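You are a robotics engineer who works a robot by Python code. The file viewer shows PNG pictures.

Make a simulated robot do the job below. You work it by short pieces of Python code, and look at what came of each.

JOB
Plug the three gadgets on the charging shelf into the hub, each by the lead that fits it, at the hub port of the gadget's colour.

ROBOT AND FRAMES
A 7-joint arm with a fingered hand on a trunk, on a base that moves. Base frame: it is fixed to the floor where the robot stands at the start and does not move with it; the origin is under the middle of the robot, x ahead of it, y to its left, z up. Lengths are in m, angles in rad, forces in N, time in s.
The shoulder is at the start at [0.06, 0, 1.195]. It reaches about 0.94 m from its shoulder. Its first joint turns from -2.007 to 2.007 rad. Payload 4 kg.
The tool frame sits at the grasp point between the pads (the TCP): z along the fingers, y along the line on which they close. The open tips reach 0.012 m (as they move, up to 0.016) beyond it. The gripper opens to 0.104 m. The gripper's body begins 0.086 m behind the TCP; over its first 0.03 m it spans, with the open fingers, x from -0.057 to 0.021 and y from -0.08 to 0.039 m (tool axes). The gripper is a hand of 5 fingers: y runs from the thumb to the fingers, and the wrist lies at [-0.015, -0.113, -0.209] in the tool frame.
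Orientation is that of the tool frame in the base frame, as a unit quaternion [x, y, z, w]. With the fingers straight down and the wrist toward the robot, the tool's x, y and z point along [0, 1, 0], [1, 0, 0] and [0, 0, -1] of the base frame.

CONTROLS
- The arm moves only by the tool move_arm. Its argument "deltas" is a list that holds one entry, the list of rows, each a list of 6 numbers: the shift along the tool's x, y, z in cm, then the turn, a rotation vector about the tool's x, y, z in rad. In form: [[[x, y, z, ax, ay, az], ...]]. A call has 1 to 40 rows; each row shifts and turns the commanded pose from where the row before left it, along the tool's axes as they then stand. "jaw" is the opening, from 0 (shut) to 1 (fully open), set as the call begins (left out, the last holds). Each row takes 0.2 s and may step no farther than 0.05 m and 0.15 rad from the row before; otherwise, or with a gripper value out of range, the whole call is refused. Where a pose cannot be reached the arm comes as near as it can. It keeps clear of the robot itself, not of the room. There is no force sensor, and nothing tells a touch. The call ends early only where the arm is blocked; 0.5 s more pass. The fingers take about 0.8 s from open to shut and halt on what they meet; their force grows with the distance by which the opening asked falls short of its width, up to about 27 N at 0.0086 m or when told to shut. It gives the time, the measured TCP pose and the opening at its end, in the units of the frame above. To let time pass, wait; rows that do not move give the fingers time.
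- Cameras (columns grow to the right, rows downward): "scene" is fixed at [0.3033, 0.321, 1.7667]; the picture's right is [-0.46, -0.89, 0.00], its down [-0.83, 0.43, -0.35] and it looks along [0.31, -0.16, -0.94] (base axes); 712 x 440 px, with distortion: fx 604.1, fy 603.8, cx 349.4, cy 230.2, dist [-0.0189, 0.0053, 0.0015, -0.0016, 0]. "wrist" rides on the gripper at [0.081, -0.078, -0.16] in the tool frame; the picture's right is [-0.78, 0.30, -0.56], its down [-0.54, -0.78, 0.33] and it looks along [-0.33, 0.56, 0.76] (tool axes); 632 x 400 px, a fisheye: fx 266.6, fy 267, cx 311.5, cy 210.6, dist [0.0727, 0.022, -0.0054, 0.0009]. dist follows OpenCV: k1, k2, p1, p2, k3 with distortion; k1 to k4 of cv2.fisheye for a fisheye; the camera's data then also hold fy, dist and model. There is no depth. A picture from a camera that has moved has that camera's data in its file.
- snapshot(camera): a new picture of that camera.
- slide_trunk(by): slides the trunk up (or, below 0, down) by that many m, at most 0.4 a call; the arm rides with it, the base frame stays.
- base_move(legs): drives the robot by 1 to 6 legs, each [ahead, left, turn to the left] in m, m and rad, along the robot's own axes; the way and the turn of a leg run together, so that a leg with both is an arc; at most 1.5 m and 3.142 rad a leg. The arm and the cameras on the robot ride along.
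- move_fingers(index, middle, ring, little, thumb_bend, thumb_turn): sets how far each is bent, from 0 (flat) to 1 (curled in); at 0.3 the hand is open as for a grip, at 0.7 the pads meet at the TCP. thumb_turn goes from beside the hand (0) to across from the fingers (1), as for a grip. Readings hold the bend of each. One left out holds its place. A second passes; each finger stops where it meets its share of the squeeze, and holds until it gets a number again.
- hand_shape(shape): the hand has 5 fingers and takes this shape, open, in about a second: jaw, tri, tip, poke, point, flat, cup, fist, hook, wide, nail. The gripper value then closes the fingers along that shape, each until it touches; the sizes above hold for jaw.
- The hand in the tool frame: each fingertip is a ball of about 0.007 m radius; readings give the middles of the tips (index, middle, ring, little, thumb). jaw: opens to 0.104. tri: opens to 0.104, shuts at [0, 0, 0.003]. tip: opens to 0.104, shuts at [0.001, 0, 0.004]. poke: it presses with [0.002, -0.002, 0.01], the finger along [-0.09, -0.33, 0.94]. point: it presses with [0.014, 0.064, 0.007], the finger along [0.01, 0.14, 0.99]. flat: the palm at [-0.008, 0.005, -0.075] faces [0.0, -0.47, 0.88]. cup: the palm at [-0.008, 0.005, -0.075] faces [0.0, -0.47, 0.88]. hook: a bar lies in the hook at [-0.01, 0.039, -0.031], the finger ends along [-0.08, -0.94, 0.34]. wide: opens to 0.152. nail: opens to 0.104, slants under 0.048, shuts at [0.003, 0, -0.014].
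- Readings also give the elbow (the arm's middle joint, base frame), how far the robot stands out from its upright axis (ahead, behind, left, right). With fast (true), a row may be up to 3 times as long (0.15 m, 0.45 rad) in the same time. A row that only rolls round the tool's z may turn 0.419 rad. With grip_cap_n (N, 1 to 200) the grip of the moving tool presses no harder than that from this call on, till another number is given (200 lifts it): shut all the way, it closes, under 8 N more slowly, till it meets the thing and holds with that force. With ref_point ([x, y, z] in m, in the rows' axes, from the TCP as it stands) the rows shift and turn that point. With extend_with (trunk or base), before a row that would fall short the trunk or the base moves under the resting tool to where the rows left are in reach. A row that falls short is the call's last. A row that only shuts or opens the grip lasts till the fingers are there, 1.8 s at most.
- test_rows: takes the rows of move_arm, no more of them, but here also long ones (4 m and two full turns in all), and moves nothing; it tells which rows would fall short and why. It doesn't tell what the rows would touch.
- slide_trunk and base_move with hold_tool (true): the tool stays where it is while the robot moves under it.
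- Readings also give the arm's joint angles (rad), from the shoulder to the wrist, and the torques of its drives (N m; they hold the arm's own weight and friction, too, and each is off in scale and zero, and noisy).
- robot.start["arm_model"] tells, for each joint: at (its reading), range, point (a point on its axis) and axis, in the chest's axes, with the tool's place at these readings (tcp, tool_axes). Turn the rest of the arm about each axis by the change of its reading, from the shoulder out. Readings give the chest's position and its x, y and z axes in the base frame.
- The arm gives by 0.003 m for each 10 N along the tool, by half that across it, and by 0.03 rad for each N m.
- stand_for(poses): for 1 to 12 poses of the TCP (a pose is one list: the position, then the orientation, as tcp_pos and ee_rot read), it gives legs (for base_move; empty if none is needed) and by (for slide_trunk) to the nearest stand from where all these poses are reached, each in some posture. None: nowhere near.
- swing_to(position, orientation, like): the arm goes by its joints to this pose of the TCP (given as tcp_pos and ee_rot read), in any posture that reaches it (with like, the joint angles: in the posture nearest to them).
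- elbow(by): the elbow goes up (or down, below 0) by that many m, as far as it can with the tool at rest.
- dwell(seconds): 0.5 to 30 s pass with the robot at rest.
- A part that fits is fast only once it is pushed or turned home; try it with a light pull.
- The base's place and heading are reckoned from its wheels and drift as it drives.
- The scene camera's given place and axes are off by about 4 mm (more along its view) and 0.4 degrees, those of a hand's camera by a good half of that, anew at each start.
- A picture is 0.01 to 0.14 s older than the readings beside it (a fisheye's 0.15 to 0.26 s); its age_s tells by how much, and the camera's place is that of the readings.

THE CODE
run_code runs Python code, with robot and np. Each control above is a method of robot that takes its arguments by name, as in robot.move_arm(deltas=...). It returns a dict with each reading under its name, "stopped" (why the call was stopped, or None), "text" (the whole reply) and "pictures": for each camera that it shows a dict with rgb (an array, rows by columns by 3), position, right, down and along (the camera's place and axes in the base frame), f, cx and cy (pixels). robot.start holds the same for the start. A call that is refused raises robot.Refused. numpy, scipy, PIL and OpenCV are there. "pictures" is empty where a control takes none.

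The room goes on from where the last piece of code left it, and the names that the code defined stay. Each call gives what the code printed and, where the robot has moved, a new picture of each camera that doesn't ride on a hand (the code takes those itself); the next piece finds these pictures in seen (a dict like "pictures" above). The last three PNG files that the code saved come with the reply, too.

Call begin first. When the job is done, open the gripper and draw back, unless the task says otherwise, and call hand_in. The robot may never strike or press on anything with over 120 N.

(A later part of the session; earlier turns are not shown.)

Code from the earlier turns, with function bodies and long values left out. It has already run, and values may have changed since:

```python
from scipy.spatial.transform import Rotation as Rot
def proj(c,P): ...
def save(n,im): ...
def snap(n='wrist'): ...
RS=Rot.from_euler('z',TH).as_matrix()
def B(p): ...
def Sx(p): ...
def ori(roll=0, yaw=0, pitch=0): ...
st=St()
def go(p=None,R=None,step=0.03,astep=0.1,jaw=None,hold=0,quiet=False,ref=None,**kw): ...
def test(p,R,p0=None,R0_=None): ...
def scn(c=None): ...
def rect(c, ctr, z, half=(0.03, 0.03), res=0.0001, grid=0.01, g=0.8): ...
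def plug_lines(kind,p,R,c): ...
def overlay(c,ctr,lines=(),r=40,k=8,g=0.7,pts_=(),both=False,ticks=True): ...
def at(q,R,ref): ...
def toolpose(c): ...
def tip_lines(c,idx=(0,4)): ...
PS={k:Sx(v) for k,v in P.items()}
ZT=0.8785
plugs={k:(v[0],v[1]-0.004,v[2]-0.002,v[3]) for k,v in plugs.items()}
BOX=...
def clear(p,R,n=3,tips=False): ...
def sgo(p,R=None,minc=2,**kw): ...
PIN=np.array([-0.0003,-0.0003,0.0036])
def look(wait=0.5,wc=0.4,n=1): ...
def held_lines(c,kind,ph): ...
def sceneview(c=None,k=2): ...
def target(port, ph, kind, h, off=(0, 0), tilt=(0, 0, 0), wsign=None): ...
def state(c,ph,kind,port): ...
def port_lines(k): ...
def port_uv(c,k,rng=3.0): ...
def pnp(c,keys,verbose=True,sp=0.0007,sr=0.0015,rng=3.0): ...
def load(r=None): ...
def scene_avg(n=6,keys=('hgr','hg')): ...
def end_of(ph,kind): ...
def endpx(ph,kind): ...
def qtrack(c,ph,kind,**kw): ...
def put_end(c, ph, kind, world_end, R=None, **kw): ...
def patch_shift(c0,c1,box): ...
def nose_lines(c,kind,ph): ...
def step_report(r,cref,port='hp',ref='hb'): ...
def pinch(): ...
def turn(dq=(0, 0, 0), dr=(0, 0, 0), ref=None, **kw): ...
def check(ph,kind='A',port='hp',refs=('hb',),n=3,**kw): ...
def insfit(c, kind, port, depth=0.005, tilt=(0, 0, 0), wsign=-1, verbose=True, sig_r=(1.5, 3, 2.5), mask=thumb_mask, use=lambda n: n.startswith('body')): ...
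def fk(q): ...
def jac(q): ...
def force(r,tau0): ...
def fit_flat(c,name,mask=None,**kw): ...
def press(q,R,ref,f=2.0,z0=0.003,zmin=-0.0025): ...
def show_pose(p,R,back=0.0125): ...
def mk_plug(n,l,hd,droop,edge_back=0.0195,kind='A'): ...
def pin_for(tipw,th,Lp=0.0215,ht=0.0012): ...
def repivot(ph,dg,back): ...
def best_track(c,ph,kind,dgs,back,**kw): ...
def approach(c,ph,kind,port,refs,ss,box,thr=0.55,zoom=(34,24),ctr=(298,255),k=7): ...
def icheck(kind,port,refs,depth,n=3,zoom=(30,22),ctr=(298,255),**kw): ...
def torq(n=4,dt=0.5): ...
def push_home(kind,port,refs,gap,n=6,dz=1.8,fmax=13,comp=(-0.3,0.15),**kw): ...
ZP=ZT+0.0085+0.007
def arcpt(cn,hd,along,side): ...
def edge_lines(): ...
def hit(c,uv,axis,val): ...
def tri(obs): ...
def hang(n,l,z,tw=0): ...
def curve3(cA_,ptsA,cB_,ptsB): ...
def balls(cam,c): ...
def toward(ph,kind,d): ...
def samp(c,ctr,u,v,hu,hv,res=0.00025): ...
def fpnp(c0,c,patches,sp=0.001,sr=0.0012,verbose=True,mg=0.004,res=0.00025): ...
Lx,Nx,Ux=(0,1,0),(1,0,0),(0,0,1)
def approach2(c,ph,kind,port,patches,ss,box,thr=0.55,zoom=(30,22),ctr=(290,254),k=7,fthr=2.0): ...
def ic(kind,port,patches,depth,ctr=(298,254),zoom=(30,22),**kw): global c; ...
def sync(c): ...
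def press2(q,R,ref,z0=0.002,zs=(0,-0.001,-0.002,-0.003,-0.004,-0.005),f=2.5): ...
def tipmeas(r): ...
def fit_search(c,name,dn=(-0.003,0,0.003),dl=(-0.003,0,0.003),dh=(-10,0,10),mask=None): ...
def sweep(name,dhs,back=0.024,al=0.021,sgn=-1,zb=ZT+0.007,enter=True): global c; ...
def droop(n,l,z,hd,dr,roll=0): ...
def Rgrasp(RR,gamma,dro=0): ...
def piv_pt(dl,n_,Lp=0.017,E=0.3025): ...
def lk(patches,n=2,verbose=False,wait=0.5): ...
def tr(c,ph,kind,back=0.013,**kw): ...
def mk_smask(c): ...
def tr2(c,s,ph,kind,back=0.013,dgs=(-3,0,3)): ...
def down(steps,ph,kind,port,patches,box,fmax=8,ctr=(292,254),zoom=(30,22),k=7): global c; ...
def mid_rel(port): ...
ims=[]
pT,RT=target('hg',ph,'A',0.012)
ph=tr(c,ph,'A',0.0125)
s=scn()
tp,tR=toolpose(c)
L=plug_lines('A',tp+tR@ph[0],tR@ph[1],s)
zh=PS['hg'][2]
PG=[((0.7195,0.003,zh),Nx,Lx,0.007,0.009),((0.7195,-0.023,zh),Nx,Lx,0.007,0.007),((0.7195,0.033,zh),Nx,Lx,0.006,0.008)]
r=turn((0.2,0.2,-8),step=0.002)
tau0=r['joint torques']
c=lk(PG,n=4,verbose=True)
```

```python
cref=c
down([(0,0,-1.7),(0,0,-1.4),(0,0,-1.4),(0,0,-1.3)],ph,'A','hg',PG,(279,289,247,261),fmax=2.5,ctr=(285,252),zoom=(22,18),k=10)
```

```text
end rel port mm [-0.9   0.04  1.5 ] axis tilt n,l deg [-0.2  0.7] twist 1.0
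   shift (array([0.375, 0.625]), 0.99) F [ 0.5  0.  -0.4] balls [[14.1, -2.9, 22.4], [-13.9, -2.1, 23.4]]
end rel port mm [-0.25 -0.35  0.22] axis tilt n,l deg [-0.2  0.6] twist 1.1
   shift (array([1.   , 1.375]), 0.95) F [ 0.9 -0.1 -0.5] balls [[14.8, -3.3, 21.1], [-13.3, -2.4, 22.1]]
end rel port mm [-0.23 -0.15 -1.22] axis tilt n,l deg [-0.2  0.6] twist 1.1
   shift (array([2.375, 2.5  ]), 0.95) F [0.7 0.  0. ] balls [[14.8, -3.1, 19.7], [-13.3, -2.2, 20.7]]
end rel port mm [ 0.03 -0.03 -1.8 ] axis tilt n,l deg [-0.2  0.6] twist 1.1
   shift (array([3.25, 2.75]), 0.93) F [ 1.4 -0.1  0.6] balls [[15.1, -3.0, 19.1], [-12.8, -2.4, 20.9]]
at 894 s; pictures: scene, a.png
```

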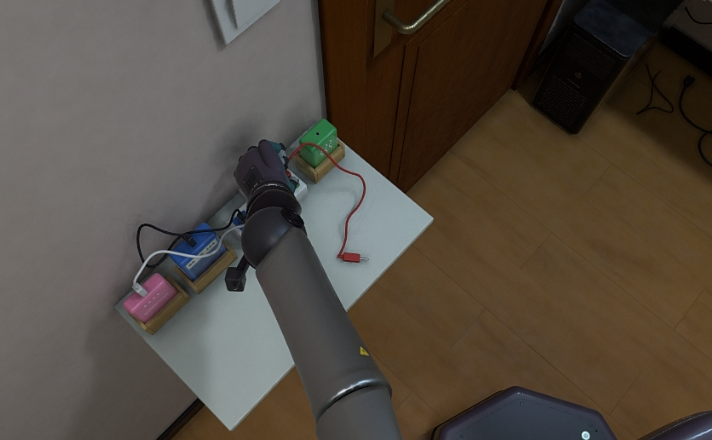

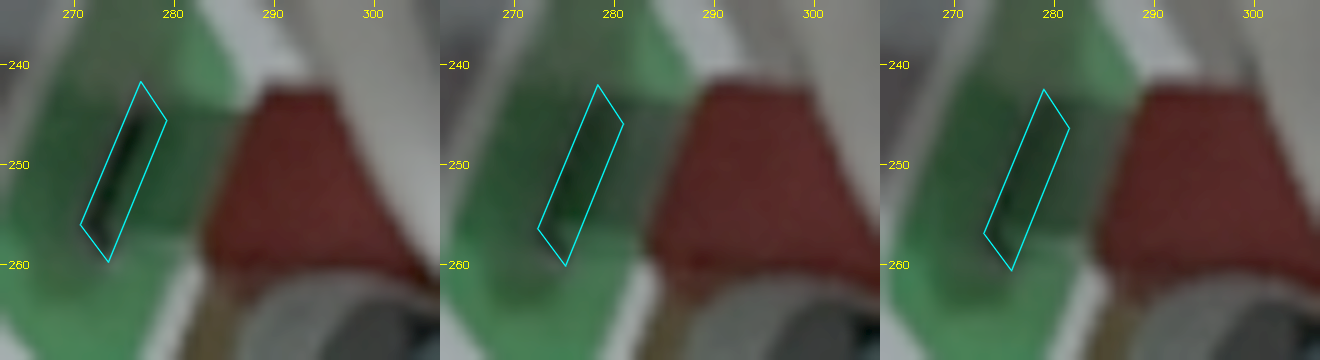

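```python
ims=[]; gap=0.0082
for i in range(6):
    turn((-0.15,0.05,-1.4)); gap,im=ic('A','hg',PG,0.010-gap+0.0006,sig_r=(1.5,3,2.5),ctr=(298,252)); ims.append(im)
    if force(st.last,tau0)[0][2]>7.5 or gap<0.0056: break
save('a.png',np.vstack([ims[0],ims[-1]]))
```

```text
gap mm 8.15 depth 1.85 tilt n,l [-1.8 -0.9] twist 0.6 score 26.6
   balls [[13.6, -0.6, 18.3], [-11.9, -2.3, 19.3]] tool-cmd [ 1.3 -1.1  1.2] F [0.2 0.1 2.8]
gap mm 7.55 depth 2.45 tilt n,l [-2.4 -0.8] twist 0.6 score 27.6
   balls [[14.5, 0.6, 17.1], [-11.9, -3.0, 19.4]] tool-cmd [ 1.2 -0.9  2. ] F [ 1.6 -0.5  2.8]
gap mm 7.53 depth 2.47 tilt n,l [-2.6  0.3] twist 0.6 score 25.3
   balls [[14.5, 0.2, 17.5], [-11.9, -2.9, 18.9]] tool-cmd [ 1.3 -0.8  2.9] F [ 1.8 -0.9  4.2]
gap mm 7.42 depth 2.58 tilt n,l [-2.6  0.9] twist 0.5 score 27.0
   balls [[14.5, 0.1, 16.9], [-11.9, -2.9, 18.4]] tool-cmd [ 1.5 -0.9  3.8] F [ 1.7 -1.2  5.4]
gap mm 7.33 depth 2.67 tilt n,l [-2.6  1.4] twist 0.4 score 28.1
   balls [[14.3, 0.1, 16.8], [-11.7, -3.0, 17.8]] tool-cmd [ 1.4 -1.   5. ] F [ 2.2 -1.1  6.8]
gap mm 7.25 depth 2.75 tilt n,l [-2.9 -0.8] twist 0.6 score 26.9
   balls [[14.3, 0.4, 16.0], [-11.4, -3.6, 18.6]] tool-cmd [ 1.6 -0.7  5.6] F [ 2.9 -1.1  7.6]
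at 901 s; pictures: scene, a.png
```

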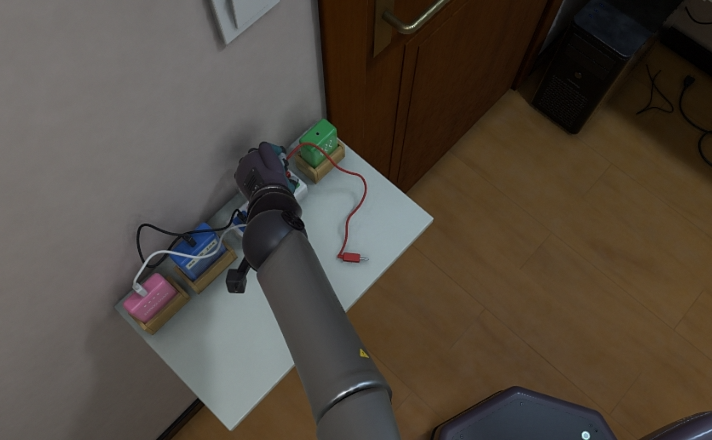

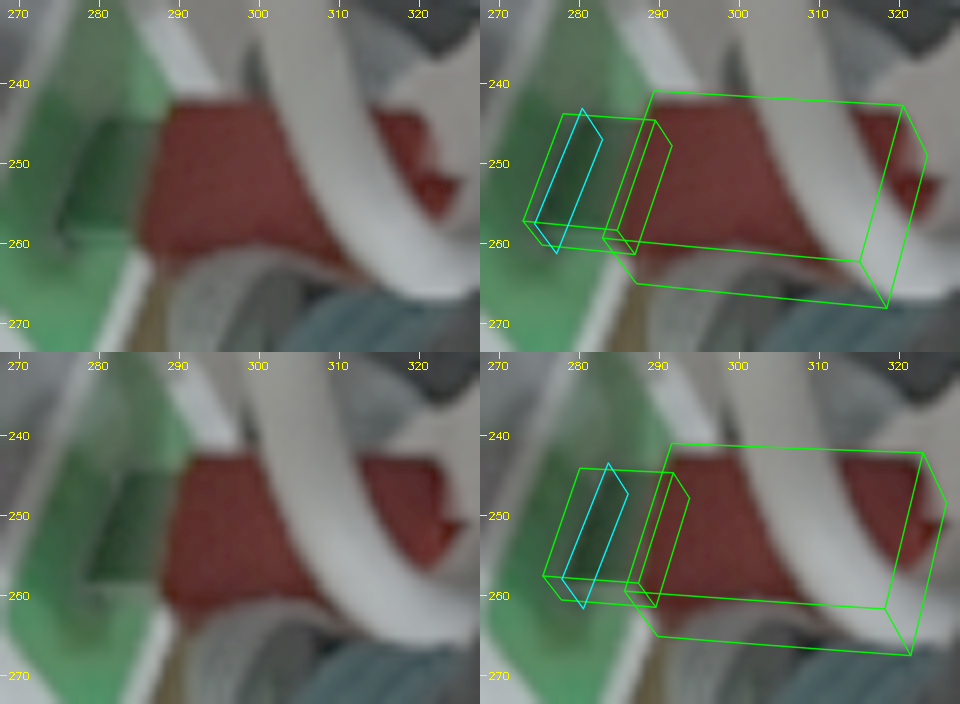

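```python
r=turn(jaw=0,grip_cap_n=13,hold=2); ims=[]
for d in [(-1.3,0,-0.3),(-0.7,0,-1.4),(-0.4,0,-1.4),(-0.3,0,-1.4),(-0.3,0,-1.4)]:
    turn(d); gap,im=ic('A','hg',PG,0.010-gap+0.0006,sig_r=(1.5,3,2.5),ctr=(298,252)); ims.append(im)
    if force(st.last,tau0)[0][2]>12 or gap<0.0056: break
save('a.png',np.vstack([ims[0],ims[-1]]))
```

```text
gap mm 7.62 depth 2.38 tilt n,l [-1.   1.1] twist 0.1 score 16.3
   balls [[14.7, -0.7, 14.8], [-10.4, -2.1, 17.9]] tool-cmd [ 2.6 -0.4  5.1] F [ 3.  -0.6  6.1]
gap mm 7.11 depth 2.89 tilt n,l [-4.1 -2.2] twist 0.3 score 25.5
   balls [[14.3, -0.6, 14.7], [-10.8, -2.0, 17.8]] tool-cmd [ 2.9 -0.3  6.4] F [ 3.9 -0.2  7.8]
gap mm 7.12 depth 2.88 tilt n,l [-2.2  0.9] twist 0.4 score 17.6
   balls [[14.0, -0.2, 14.5], [-11.9, -2.7, 18.9]] tool-cmd [3.1 0.  7.6] F [3.7 0.1 9.6]
gap mm 7.33 depth 2.67 tilt n,l [-2.  -0.3] twist 0.0 score 13.0
   balls [[14.1, -0.3, 13.7], [-10.8, -2.6, 18.1]] tool-cmd [ 3.4 -0.   8.2] F [ 4.  -0.1 11.4]
gap mm 6.16 depth 3.84 tilt n,l [-3.8 -1.5] twist 0.0 score 21.0
   balls [[15.5, -2.2, 10.7], [-10.9, -4.9, 16.3]] tool-cmd [ 3.5 -1.7  6.2] F [ 4.9 -0.7 10.4]
at 908 s; pictures: scene, a.png
```

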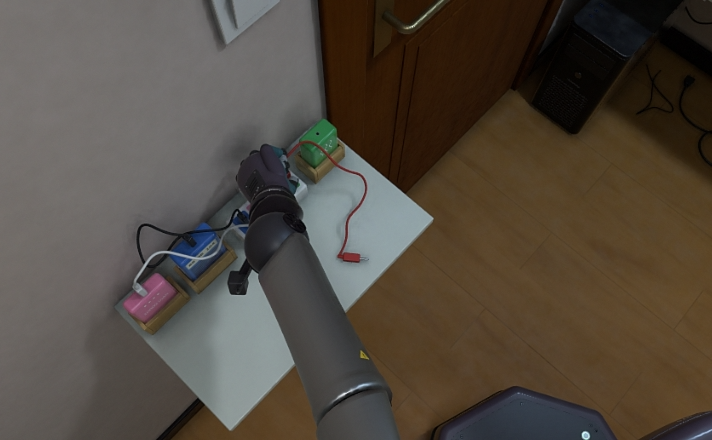

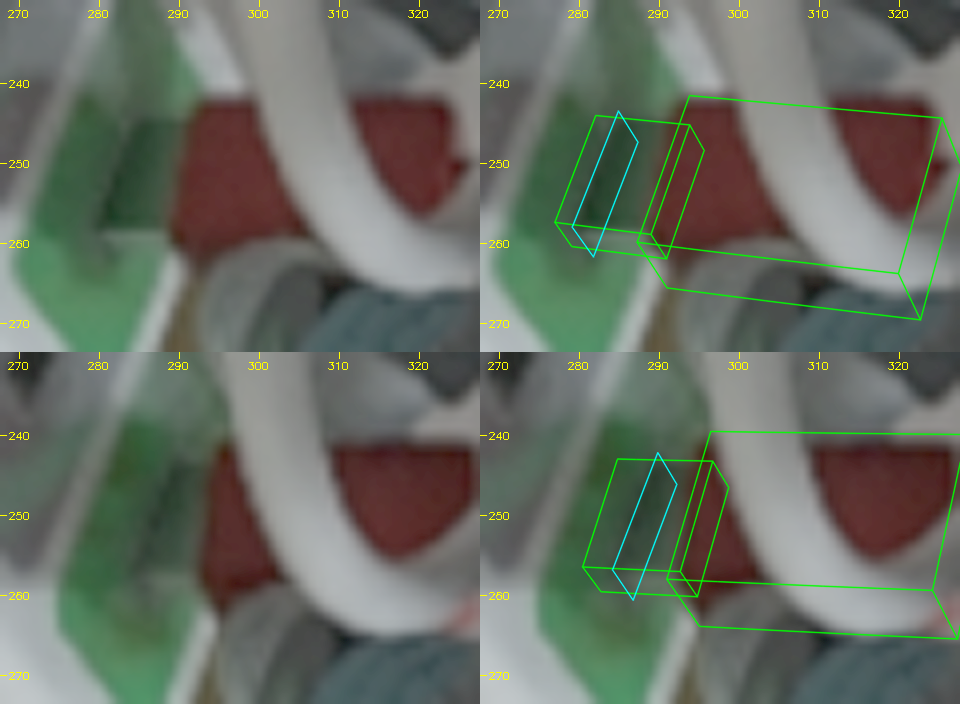

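```python
r=turn((1.8,0,4.0)); print(force(r,tau0)[0])
r=turn(jaw=0.24,hold=4); print(r['opening'],r['fingertips'][0],r['fingertips'][4])
gap,im0=ic('A','hg',PG,0.0038,sig_r=(1.5,3,2.5),ctr=(298,252),tilt=(0,3,0))
r=turn((0,2.0,10),step=0.003)
gap,im=ic('A','hg',PG,0.010-gap,sig_r=(1.5,3,2.5),ctr=(290,252),tilt=(0,3,0))
save('a.png',np.vstack([im0,im]))
```

```text
[2.3 0.4 5.3]
0.0241 [-0.0007, 0.0204, 0.0048] [0.0012, -0.0201, 0.0032]
gap mm 6.73 depth 3.27 tilt n,l [-4.6 -0.6] twist -0.3 score 15.5
   balls [[20.3, 3.1, 13.5], [-20.2, 4.5, 12.6]] tool-cmd [2.2 4.2 4.4] F [ 1.1  0.  -0.8]
gap mm 5.14 depth 4.86 tilt n,l [-4.9 -0.3] twist 1.2 score 41.3
   balls [[18.6, -0.3, 20.3], [-22.0, 1.1, 19.4]] tool-cmd [ 0.5 -1.2  1.2] F [ 2.5 -0.6 -2.3]
at 914 s; pictures: scene, a.png
```

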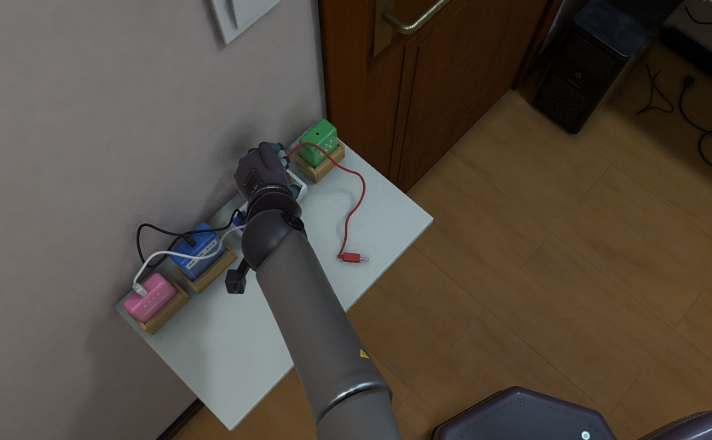

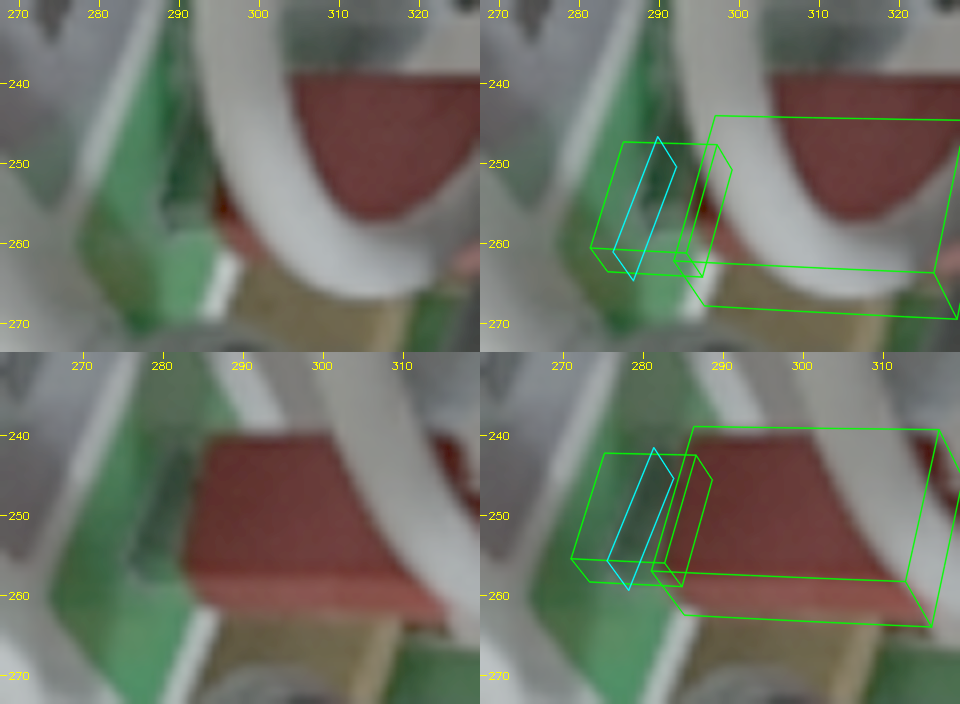

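```python
r=turn((2.6,-0.3,2),step=0.002)
r=turn(jaw=0,grip_cap_n=4,hold=8); r=turn(jaw=0,grip_cap_n=13,hold=3); print(r['opening'],r['fingertips'][0],r['fingertips'][4])
c=lk(PG,n=3,verbose=True)
gap,im0=ic('A','hg',PG,0.010-gap,sig_r=(1.5,3,2.5),ctr=(292,252),tilt=(0,2,0)); ims=[im0]
for i in range(7):
    m_=mid_rel('hg'); d=(np.clip(0.7*(-0.3-m_[0]),-1.2,1),np.clip(0.5*(0-m_[1]),-0.7,0.7),-1.7)
    turn(d); gap,im=ic('A','hg',PG,min(0.010-gap+0.0006,0.0095),sig_r=(1.5,3,2.5),ctr=(295,252)); ims.append(im)
    if force(st.last,tau0)[0][2]>13: break
save('a.png',np.vstack([ims[0],ims[-1]]))
```

```text
0.0108 [0.0006, 0.0136, 0.0041] [0.0003, -0.0125, 0.0031]
fpnp shift [-0.02 -0.    0.01] res [([-0.0, 0.0], 0.97), ([0.0, -0.0], 0.99), ([-0.0, 0.0], 0.96)]
gap mm 4.65 depth 5.35 tilt n,l [-3.   0.3] twist 0.3 score 28.6
   balls [[14.3, 0.5, 21.4], [-11.8, 0.1, 21.7]] tool-cmd [ 0.4 -1.4  0.7] F [ 1.8 -0.3 -0.4]
gap mm 4.59 depth 5.41 tilt n,l [-1.3  0.7] twist 0.6 score 29.2
   balls [[14.0, 0.7, 20.5], [-12.4, -0.3, 21.4]] tool-cmd [ 0.9 -1.6  2.1] F [ 2.9 -0.5  1.2]
gap mm 4.70 depth 5.30 tilt n,l [-1.7  0.8] twist 0.4 score 30.0
   balls [[13.2, -0.1, 21.5], [-12.0, -0.3, 21.2]] tool-cmd [ 1.4 -1.1  3.4] F [ 2.5 -0.6  3.6]
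gap mm 4.79 depth 5.21 tilt n,l [-1.1  0.9] twist 0.4 score 29.2
   balls [[13.0, 0.0, 21.2], [-12.2, -0.2, 20.9]] tool-cmd [ 1.8 -1.1  4.8] F [ 2.5 -0.3  6.1]
gap mm 4.80 depth 5.20 tilt n,l [-1.3 -0.5] twist 0.3 score 28.8
   balls [[13.1, -0.0, 20.6], [-11.8, -0.1, 20.5]] tool-cmd [ 2.4 -1.2  5.8] F [ 2.9 -0.3  8.2]
gap mm 4.91 depth 5.09 tilt n,l [-1.6 -1.5] twist 0.4 score 28.3
   balls [[12.2, 1.1, 19.7], [-12.9, -0.2, 21.1]] tool-cmd [ 2.2 -0.1  6.6] F [ 3.9 -0.1 10. ]
gap mm 4.66 depth 5.34 tilt n,l [-1.9 -0.8] twist 0.3 score 28.3
   balls [[13.6, 1.1, 18.9], [-12.1, -0.2, 20.7]] tool-cmd [ 2.1 -0.   7.7] F [ 3.5  0.  10.7]
gap mm 1.23 depth 8.77 tilt n,l [-0.5  0. ] twist 0.0 score 27.8
   balls [[13.4, 0.2, 15.3], [-12.3, -1.2, 17.2]] tool-cmd [ 2.6 -0.7  5.8] F [3.  0.6 8.9]
at 928 s; pictures: scene, a.png
```

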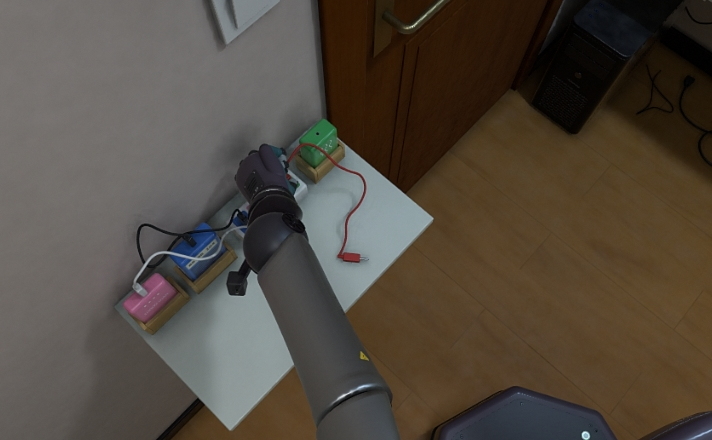

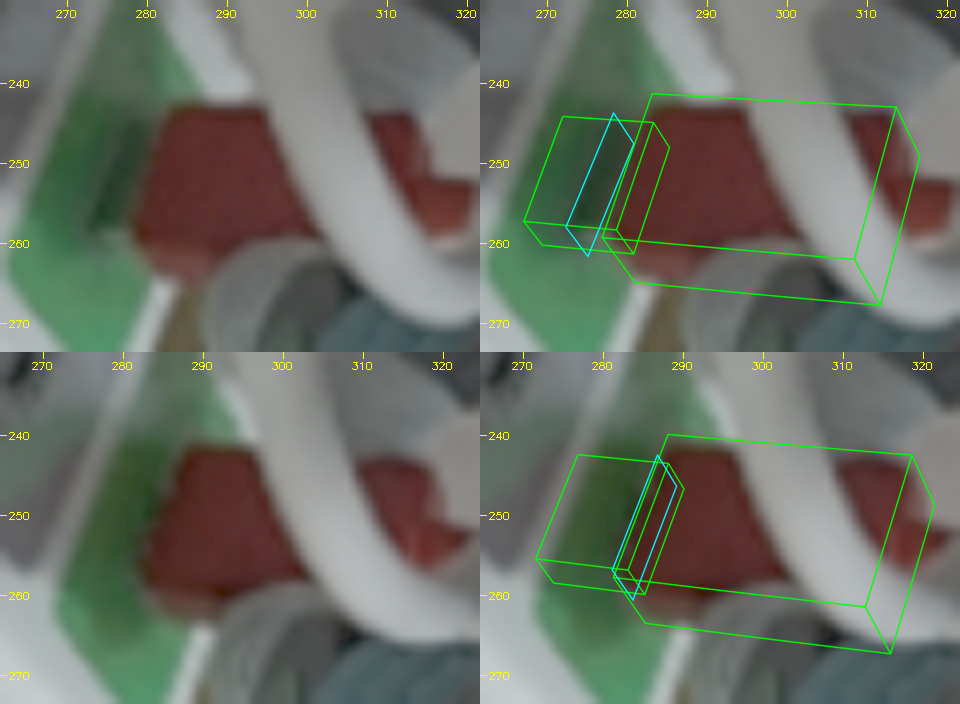

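```python
ims=[]
for i in range(5):
    m_=mid_rel('hg'); d=(np.clip(0.7*(0.3-m_[0]),-0.6,0.6),np.clip(0.5*(0-m_[1]),-0.5,0.5),-1.5)
    turn(d); gap,im=ic('A','hg',PG,min(0.010-gap+0.0005,0.0097),sig_r=(1.5,3,2.5),ctr=(295,252)); ims.append(im)
    if force(st.last,tau0)[0][2]>13.5: break
save('a.png',np.vstack([ims[0],ims[-1]]))
```

```text
gap mm 0.75 depth 9.25 tilt n,l [0.1 0.1] twist -0.0 score 28.5
   balls [[13.5, -0.5, 14.6], [-12.2, -1.9, 16.3]] tool-cmd [ 2.8 -1.7  6.5] F [3.7 0.4 9.1]
gap mm 0.17 depth 9.83 tilt n,l [-0.6  1.7] twist 0.1 score 26.8
   balls [[13.4, 0.1, 13.2], [-12.4, -1.3, 15.0]] tool-cmd [ 3.  -1.6  6.7] F [ 3.   0.2 11.4]
gap mm -0.03 depth 10.03 tilt n,l [-0.3  1.9] twist 0.1 score 26.8
   balls [[13.0, 0.6, 12.6], [-12.8, -0.8, 14.4]] tool-cmd [ 2.7 -1.4  7.5] F [ 2.7  0.6 12.6]
gap mm -0.19 depth 10.19 tilt n,l [-0.3  1.4] twist 0.1 score 23.4
   balls [[12.9, 1.2, 11.4], [-12.9, -0.0, 13.6]] tool-cmd [ 2.5 -0.8  7.9] F [ 2.5 -0.1 13.8]
at 932 s; pictures: scene, a.png
```

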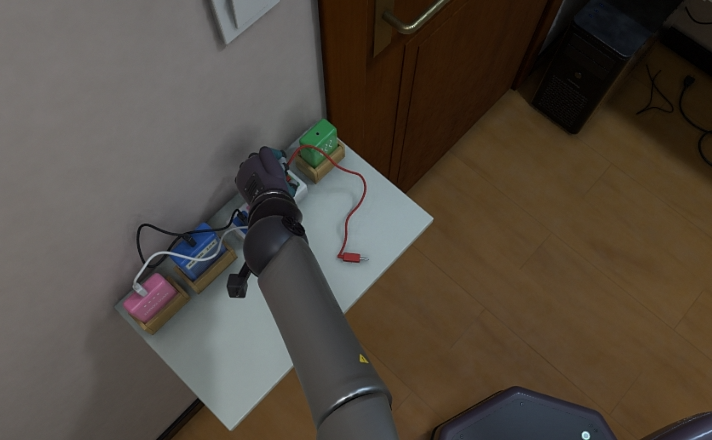

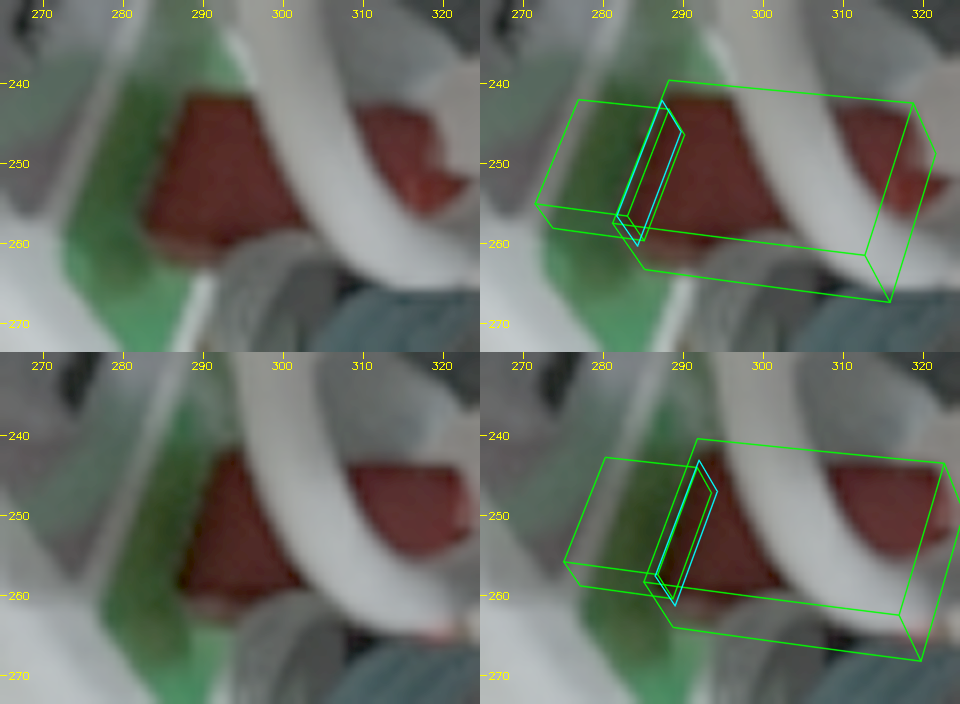

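```python
r=turn((2.0,0,7.5),step=0.0015); gap,im0=ic('A','hg',PG,0.0097,sig_r=(1.5,3,2.5),ctr=(295,252))
r=turn((0,0,2.0)); gap,im0=ic('A','hg',PG,0.0097,sig_r=(1.5,3,2.5),ctr=(295,252))
r=turn((0,0,-1.5)); r=turn(jaw=0.26,hold=4)
r=turn((0,5,14),step=0.004)
gap,im=ic('A','hg',PG,0.0097,sig_r=(1.5,3,2.5),ctr=(285,252))
save('a.png',np.vstack([im0,im]))
r=turn((0,8,40),step=0.008)
BOX['rplug']=(0.726,0.743,-0.017,-0.007,0.91,0.95)
sgo(Sx(st.p)+[-0.06,0.03,0.04],step=0.012,quiet=True)
sgo([0.60,0.17,1.03],ori(pitch=20),step=0.015,quiet=True)
s=scene_avg(4,keys=('hgr','gport')); save('b.png',rect(s,(0.665,0.0),ZT+0.004,(0.14,0.15),0.0004))
```

```text
gap mm -0.06 depth 10.06 tilt n,l [0.4 0.9] twist 0.2 score 26.8
   balls [[13.0, -0.4, 12.3], [-13.7, -1.3, 14.9]] tool-cmd [ 1.5 -2.4  1.9] F [0.4 1.1 2.6]
gap mm -0.00 depth 10.00 tilt n,l [0.7 1.7] twist 0.3 score 28.9
   balls [[12.7, -0.3, 12.9], [-14.0, -1.2, 15.5]] tool-cmd [ 1.2 -2.3  0.5] F [1.5 0.7 0.7]
gap mm 0.23 depth 9.77 tilt n,l [0.6 2.6] twist 1.4 score 51.1
   balls [[18.1, 4.6, 26.0], [-23.3, 4.5, 24.7]] tool-cmd [ 0.9 -2.1  0.4] F [ 1.1 -0.  -0.6]
scene offset px [0.1 0.1]
at 947 s; pictures: scene, a.png, b.png
```

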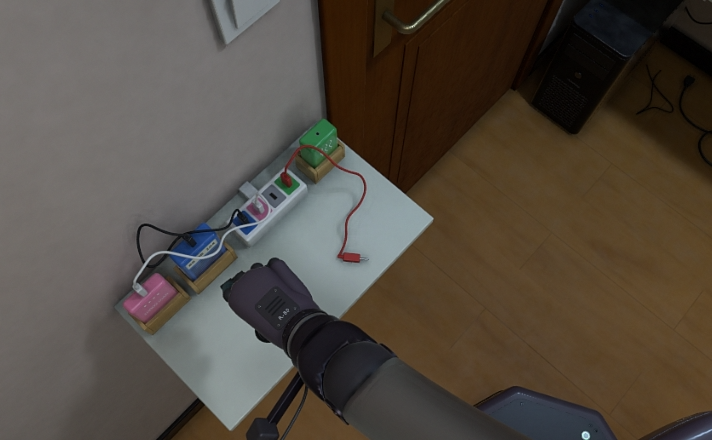

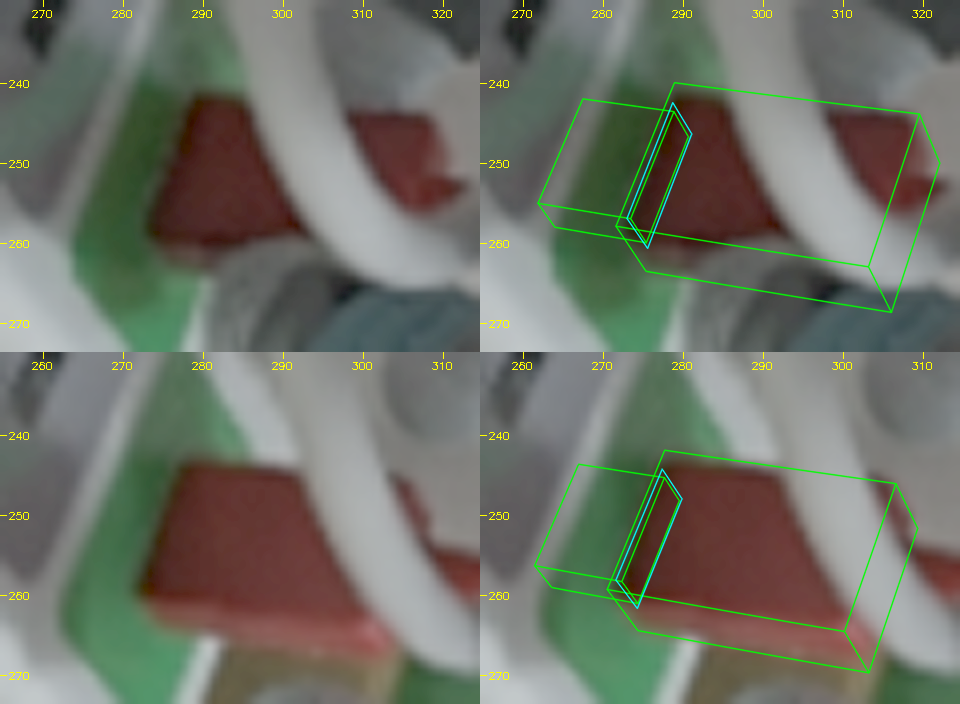

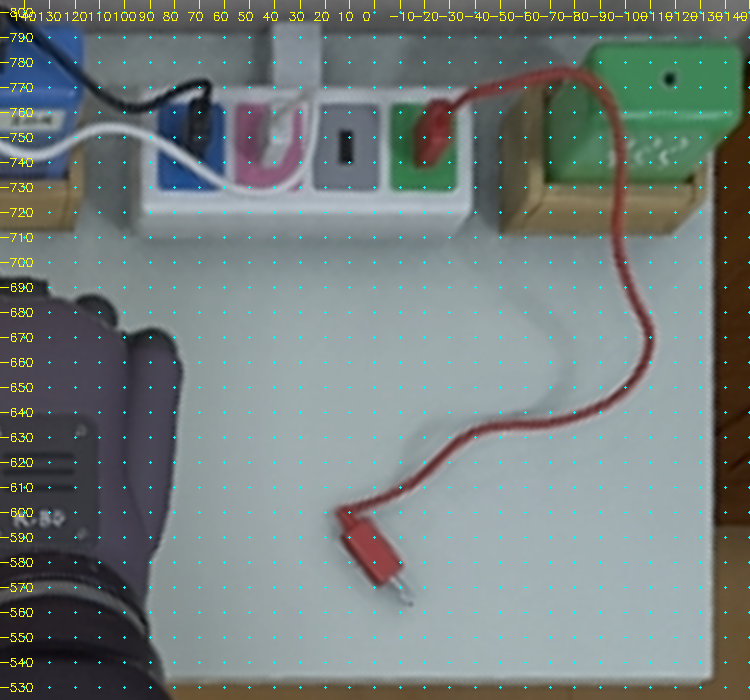

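```python
for l_ in (0.02,0.10,0.15):
    for ro,p in ((28,[0.525,l_,0.883]),(8,[0.52,l_,0.868]),(-35,[0.526,l_,0.856])):
        R_=ori(roll=0,pitch=3); R_=RS@Rot.from_euler('z',90,degrees=True).as_matrix()@RS.T@ori(roll=ro,pitch=3)
        print(l_,ro,clear(at(p,R_,PIN),R_,n=1),str(test(at(p,R_,PIN),R_))[:230].replace('\n',' | '))
print(robot.start['arm_model'])
```

```text
0.02 28 [(9.5, 'idip', 'shelf')] every row is in reach | fingertips at the last pose, as now bent (base frame): [[0.484, 0.209, 0.885], [0.522, 0.195, 0.925], [0.541, 0.198, 0.925], [0.553, 0.201, 0.925], [0.498, 0.169, 0.884]]
0.02 8 [(4.3, 'tip_', 'shelf')] every row is in reach | fingertips at the last pose, as now bent (base frame): [[0.479, 0.207, 0.87], [0.502, 0.187, 0.918], [0.52, 0.19, 0.925], [0.532, 0.193, 0.929], [0.493, 0.168, 0.869]]
0.02 -35 [(8.0, 'idip', 'shelf')] every row is in reach | fingertips at the last pose, as now bent (base frame): [[0.485, 0.209, 0.858], [0.472, 0.177, 0.903], [0.482, 0.176, 0.92], [0.488, 0.177, 0.931], [0.498, 0.169, 0.856]]
0.1 28 [(9.5, 'idip', 'shelf')] every row is in reach | fingertips at the last pose, as now bent (base frame): [[0.457, 0.285, 0.885], [0.495, 0.27, 0.925], [0.515, 0.274, 0.925], [0.527, 0.277, 0.925], [0.472, 0.245, 0.884]]
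0.1 8 [(4.3, 'tip_', 'shelf')] every row is in reach | fingertips at the last pose, as now bent (base frame): [[0.453, 0.283, 0.87], [0.476, 0.263, 0.918], [0.494, 0.266, 0.924], [0.505, 0.268, 0.929], [0.467, 0.243, 0.869]]
0.1 -35 [(8.0, 'idip', 'shelf')] every row is in reach | fingertips at the last pose, as now bent (base frame): [[0.459, 0.285, 0.858], [0.446, 0.253, 0.903], [0.456, 0.252, 0.92], [0.462, 0.252, 0.931], [0.472, 0.245, 0.856]]
0.15 28 [(9.5, 'idip', 'shelf')] every row is in reach | fingertips at the last pose, as now bent (base frame): [[0.441, 0.332, 0.885], [0.479, 0.317, 0.925], [0.498, 0.321, 0.925], [0.51, 0.324, 0.925], [0.455, 0.292, 0.884]]
0.15 8 [(4.3, 'tip_', 'shelf')] every row is in reach | fingertips at the last pose, as now bent (base frame): [[0.437, 0.33, 0.87], [0.459, 0.31, 0.918], [0.478, 0.313, 0.924], [0.489, 0.316, 0.929], [0.45, 0.29, 0.869]]
0.15 -35 [(8.0, 'idip', 'shelf')] every row is in reach | fingertips at the last pose, as now bent (base frame): [[0.443, 0.332, 0.858], [0.43, 0.3, 0.903], [0.44, 0.299, 0.92], [0.445, 0.3, 0.931], [0.456, 0.292, 0.856]]
{'at': [-0.53966, 0.20193, -0.36652, 1.91026, -0.12514, 0.41085, 0.30194], 'range': [[-1.95477, 1.95477], [-0.31416, 2.70526], [-2.56563, 2.56563], [0.03491, 2.6529], [-2.86234, 2.86234], [-2.00713, 2.00713], [-3.00197, 3.00197]], 'point': [[0.0589, -0.001, -0.0998], [0.0588, -0.0011, 0.0002], [0.0767, 0.0096, 0.1031], [0.1186, 0.0346, 0.3432], [0.2146, 0.048, 0.287], [0.4185, 0.0764, 0.1675], [0.4606, 0.0765, 0.1117]], 'axis': [[0.001, 0.0009, -1.0], [-0.5138, 0.8579, 0.0003], [0.171, 0.1021, 0.98], [-0.1784, 0.9814, -0.0712], [0.8567, 0.1193, -0.5018], [-0.2374, 0.9549, -0.1782], [0.6026, 0.0009, -0.798]], 'slides': [False, False, False, False, False, False, False], 'tcp':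 [0.5321, 0.0916, -0.0416], 'tool_axes': [[-0.0001, 1.0, 0.001], [1.0, 0.0001, 0.001], [0.001, 0.001, -1.0]]}
at 947 s; pictures: scene
```

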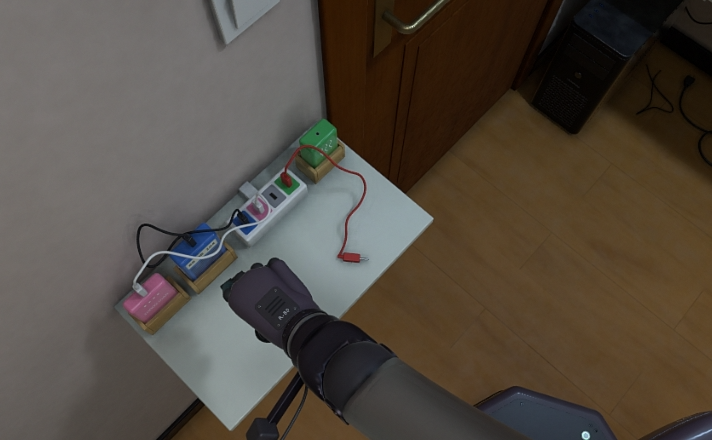

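```python
st.last=robot.hand_shape(shape='poke'); robot.dwell(seconds=1.0); st.last=robot.move_fingers(index=0.70)
R2=ori(pitch=25,yaw=35); it2=np.array([0.005,0.001,0.003])
sgo(at([0.575,0.02,0.97],R2,it2),R2,step=0.02,quiet=True)
sgo(at([0.585,-0.02,0.912],R2,it2),R2,step=0.01)
st.last=robot.move_fingers(index=0.70); print(st.last['fingertips'][0])
c=look(n=2,wc=0.1); sync(c); plugs['rb']=('b',0.573,-0.0065,-144); im=fit_search(c,'rb',dn=(-0.002,0.002),dl=(-0.002,0.002),dh=(0,)); save('a.png',im); save('b.png',overlay(c,(260,250),edge_lines()+tip_lines(c),r=(110,80),k=4))
```

```text
tcp [ 0.586  -0.0266  0.916 ] err mm [-0.  -1.3  1.7] rot err [0.17 0.22 0.07] open 0.0295 q [-0.087, 0.979, -0.098, 1.838, -1.098, -0.974, 0.375] 
[0.0062, -0.0003, 0.003]
sync [-0.4  1.4 -1.4] [-0.01 -0.24 -0.04]
rb [   0.5756   -0.0052 -142.2894] 59.8
at 956 s; pictures: scene, a.png, b.png
```

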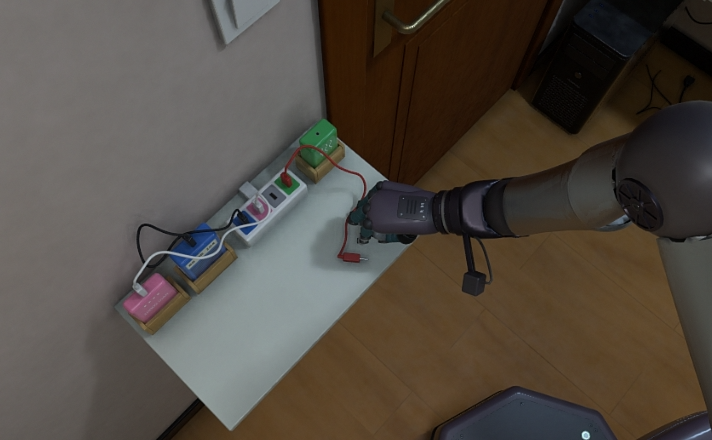

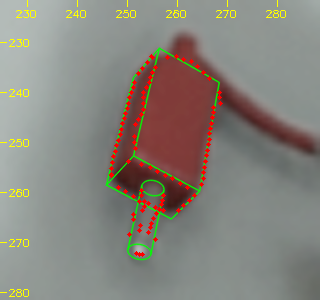

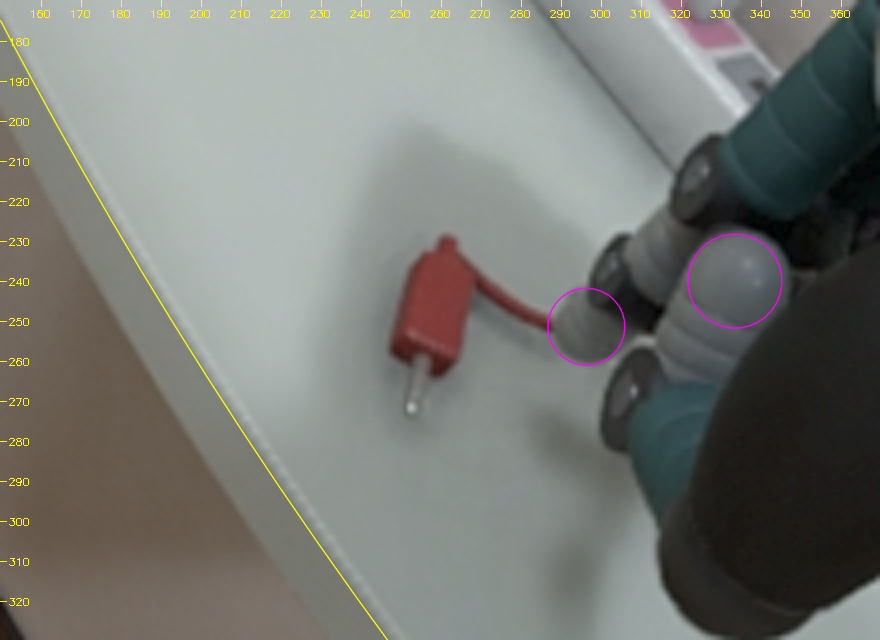

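```python
it2=np.array(st.last['fingertips'][0])
im=sweep('rb',(-3,-15,-27,-38),zb=ZT+0.008)
go(Sx(st.p)+[0,-0.003,0.016],step=0.004,quiet=True)
go(at([0.60,0.0,ZP+0.012],R2,it2),R2,step=0.008,quiet=True)
c=look(n=2); f1=fit_search(c,'rb',dn=(-0.003,0.002),dl=(-0.002,0.003),dh=(-8,0))
save('a.png',np.hstack([im,rect(c,(0.585,0.01),ZT+0.008,(0.04,0.04),0.0002)])); save('b.png',f1)
```

```text
in [ 0.5869 -0.016   0.887 ]
[ 0.5746 -0.0047  0.8862]
rb [   0.5651    0.0073 -166.912 ] 42.2
at 966 s; pictures: scene, a.png, b.png
```

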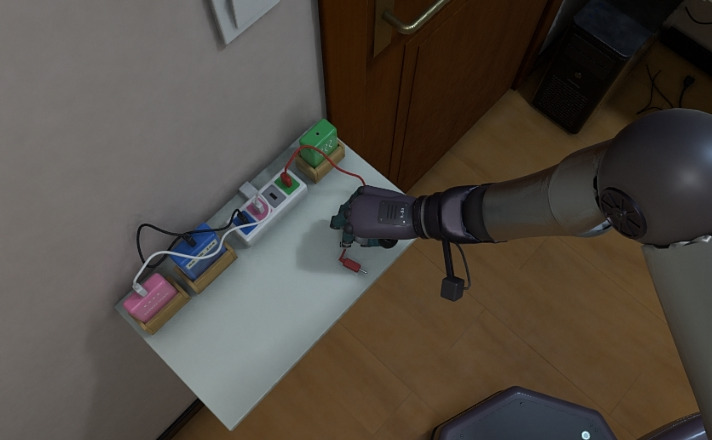

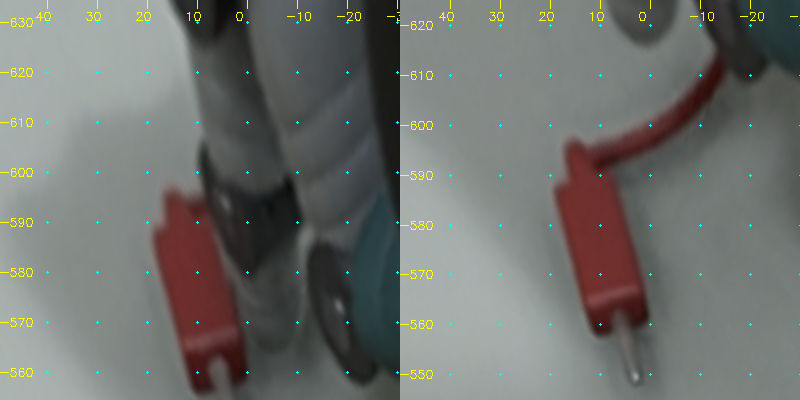

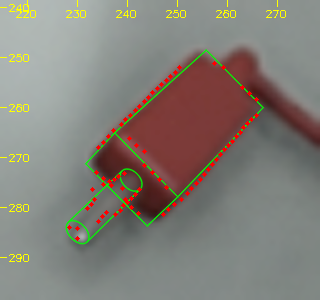

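```python
im=sweep('rb',(-3,-12,-19),zb=ZT+0.008,al=0.022)
go(Sx(st.p)+[0,-0.003,0.016],step=0.004,quiet=True)
go(at([0.595,0.01,ZP+0.012],R2,it2),R2,step=0.008,quiet=True)
c=look(n=2); f1=fit_search(c,'rb',dn=(-0.002,0.002),dl=(-0.002,0.002),dh=(-4,4))
tp,tR=toolpose(c); dp=Sx(st.p-tp); print(dp,c['tips'][0])
save('a.png',np.hstack([im,rect(c,(0.585,0.01),ZT+0.008,(0.04,0.04),0.0002)])); save('b.png',f1)
```

```text
in [ 0.571  -0.0073  0.888 ]
[ 0.5652 -0.0014  0.8883]
rb [   0.5624    0.015  -179.8114] 60.0
[-0.0001  0.0011 -0.0007] [ 0.0045 -0.0005  0.0022]
at 975 s; pictures: scene, a.png, b.png
```

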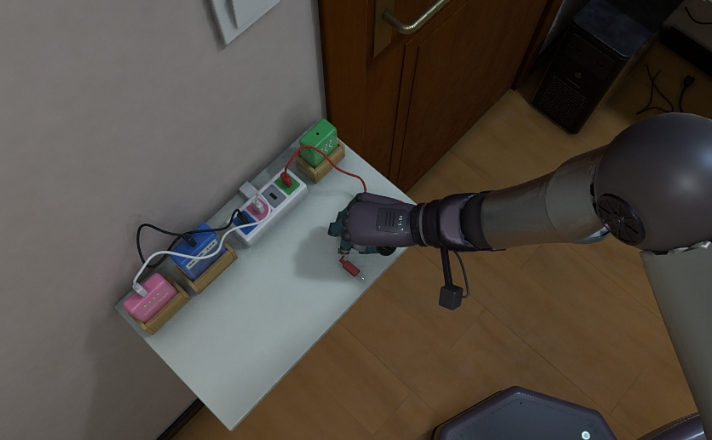

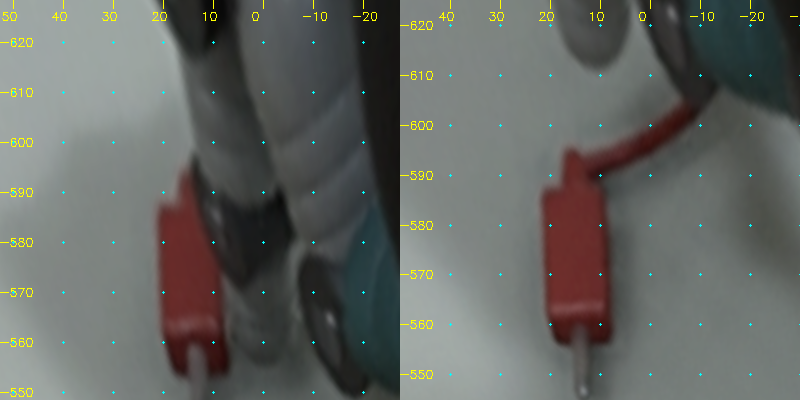

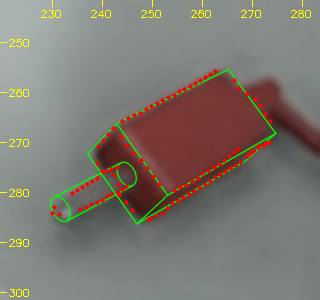

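```python
it2=np.array(st.last['fingertips'][0])
q=np.array([0.5624+0.030,0.015,ZP-0.002])+[0,0.001,0]
go(at(q+[0,0,0.008],R2,it2),R2,step=0.004,quiet=True)
z=press2(q,R2,it2,f=1.5,zs=(0,-0.001,-0.002,-0.003))
c=look(n=1); ims=[overlay(c,(280,265),tip_lines(c)+edge_lines(),r=(50,45),k=4)]
for n_ in (0.575,0.556):
    r=go(at([n_,q[1],q[2]+z],R2,it2),R2,step=0.003,quiet=True); print(tipmeas(r))
    c=look(n=2); ims.append(overlay(c,(280,265),tip_lines(c)+edge_lines(),r=(50,45),k=4))
save('a.png',np.hstack(ims))
plugs['rb']=('b',0.527,0.015,180); save('b.png',fit_search(c,'rb',dn=(-0.002,0.002),dl=(-0.002,0.002),dh=(-6,6)))
```

```text
0 [ 0.5  0.6 -0.4] tip-q [ 1.  -1.2  0.5]
-1.0 [ 1.4  0.7 -0.3] tip-q [ 0.5  0.1 -1.3]
-2.0 [ 0.3 -0.2  2.5] tip-q [ 0.7  0.2 -1. ]
[0.5802 0.0199 0.8908]
[0.5621 0.0231 0.8899]
rb [   0.5305    0.0147 -174.4003] 30.6
at 984 s; pictures: scene, a.png, b.png
```

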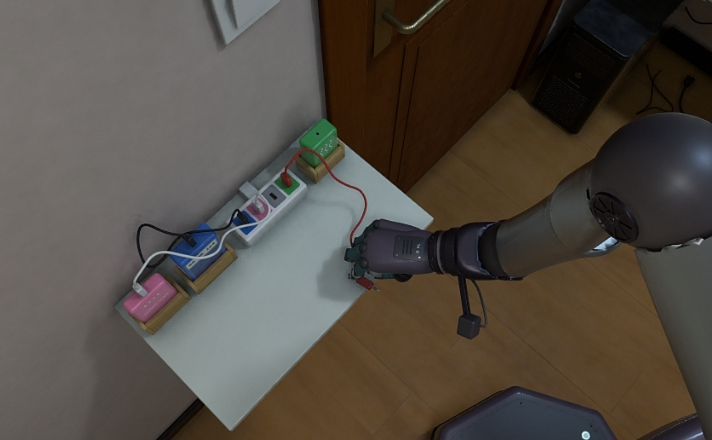

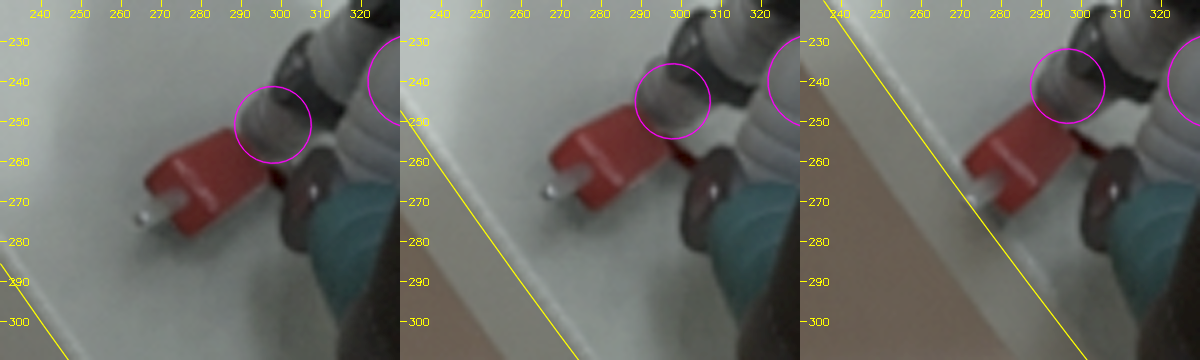

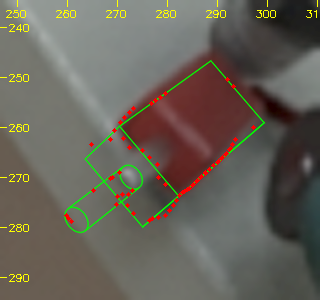

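```python
go(Sx(st.p)+[0.002,0,0.014],step=0.002,quiet=True)
c=look(n=2); plugs['rb']=('b',0.533,0.017,-170); im=fit_search(c,'rb',dn=(-0.003,0.003),dl=(-0.003,0.003),dh=(-6,6)); print(c['tips'][0])
save('a.png',np.hstack([rect(c,(0.55,0.02),ZT+0.008,(0.04,0.04),0.0002),rect(scene_avg(3,keys=('hgr',)),(0.55,0.02),ZT+0.008,(0.04,0.04),0.0002)])); save('b.png',im)
```

```text
rb [   0.5301    0.014  -174.7395] 47.4
[0.0084 0.0103 0.0057]
scene offset px [0.1 0. ]
at 987 s; pictures: scene, a.png, b.png
```

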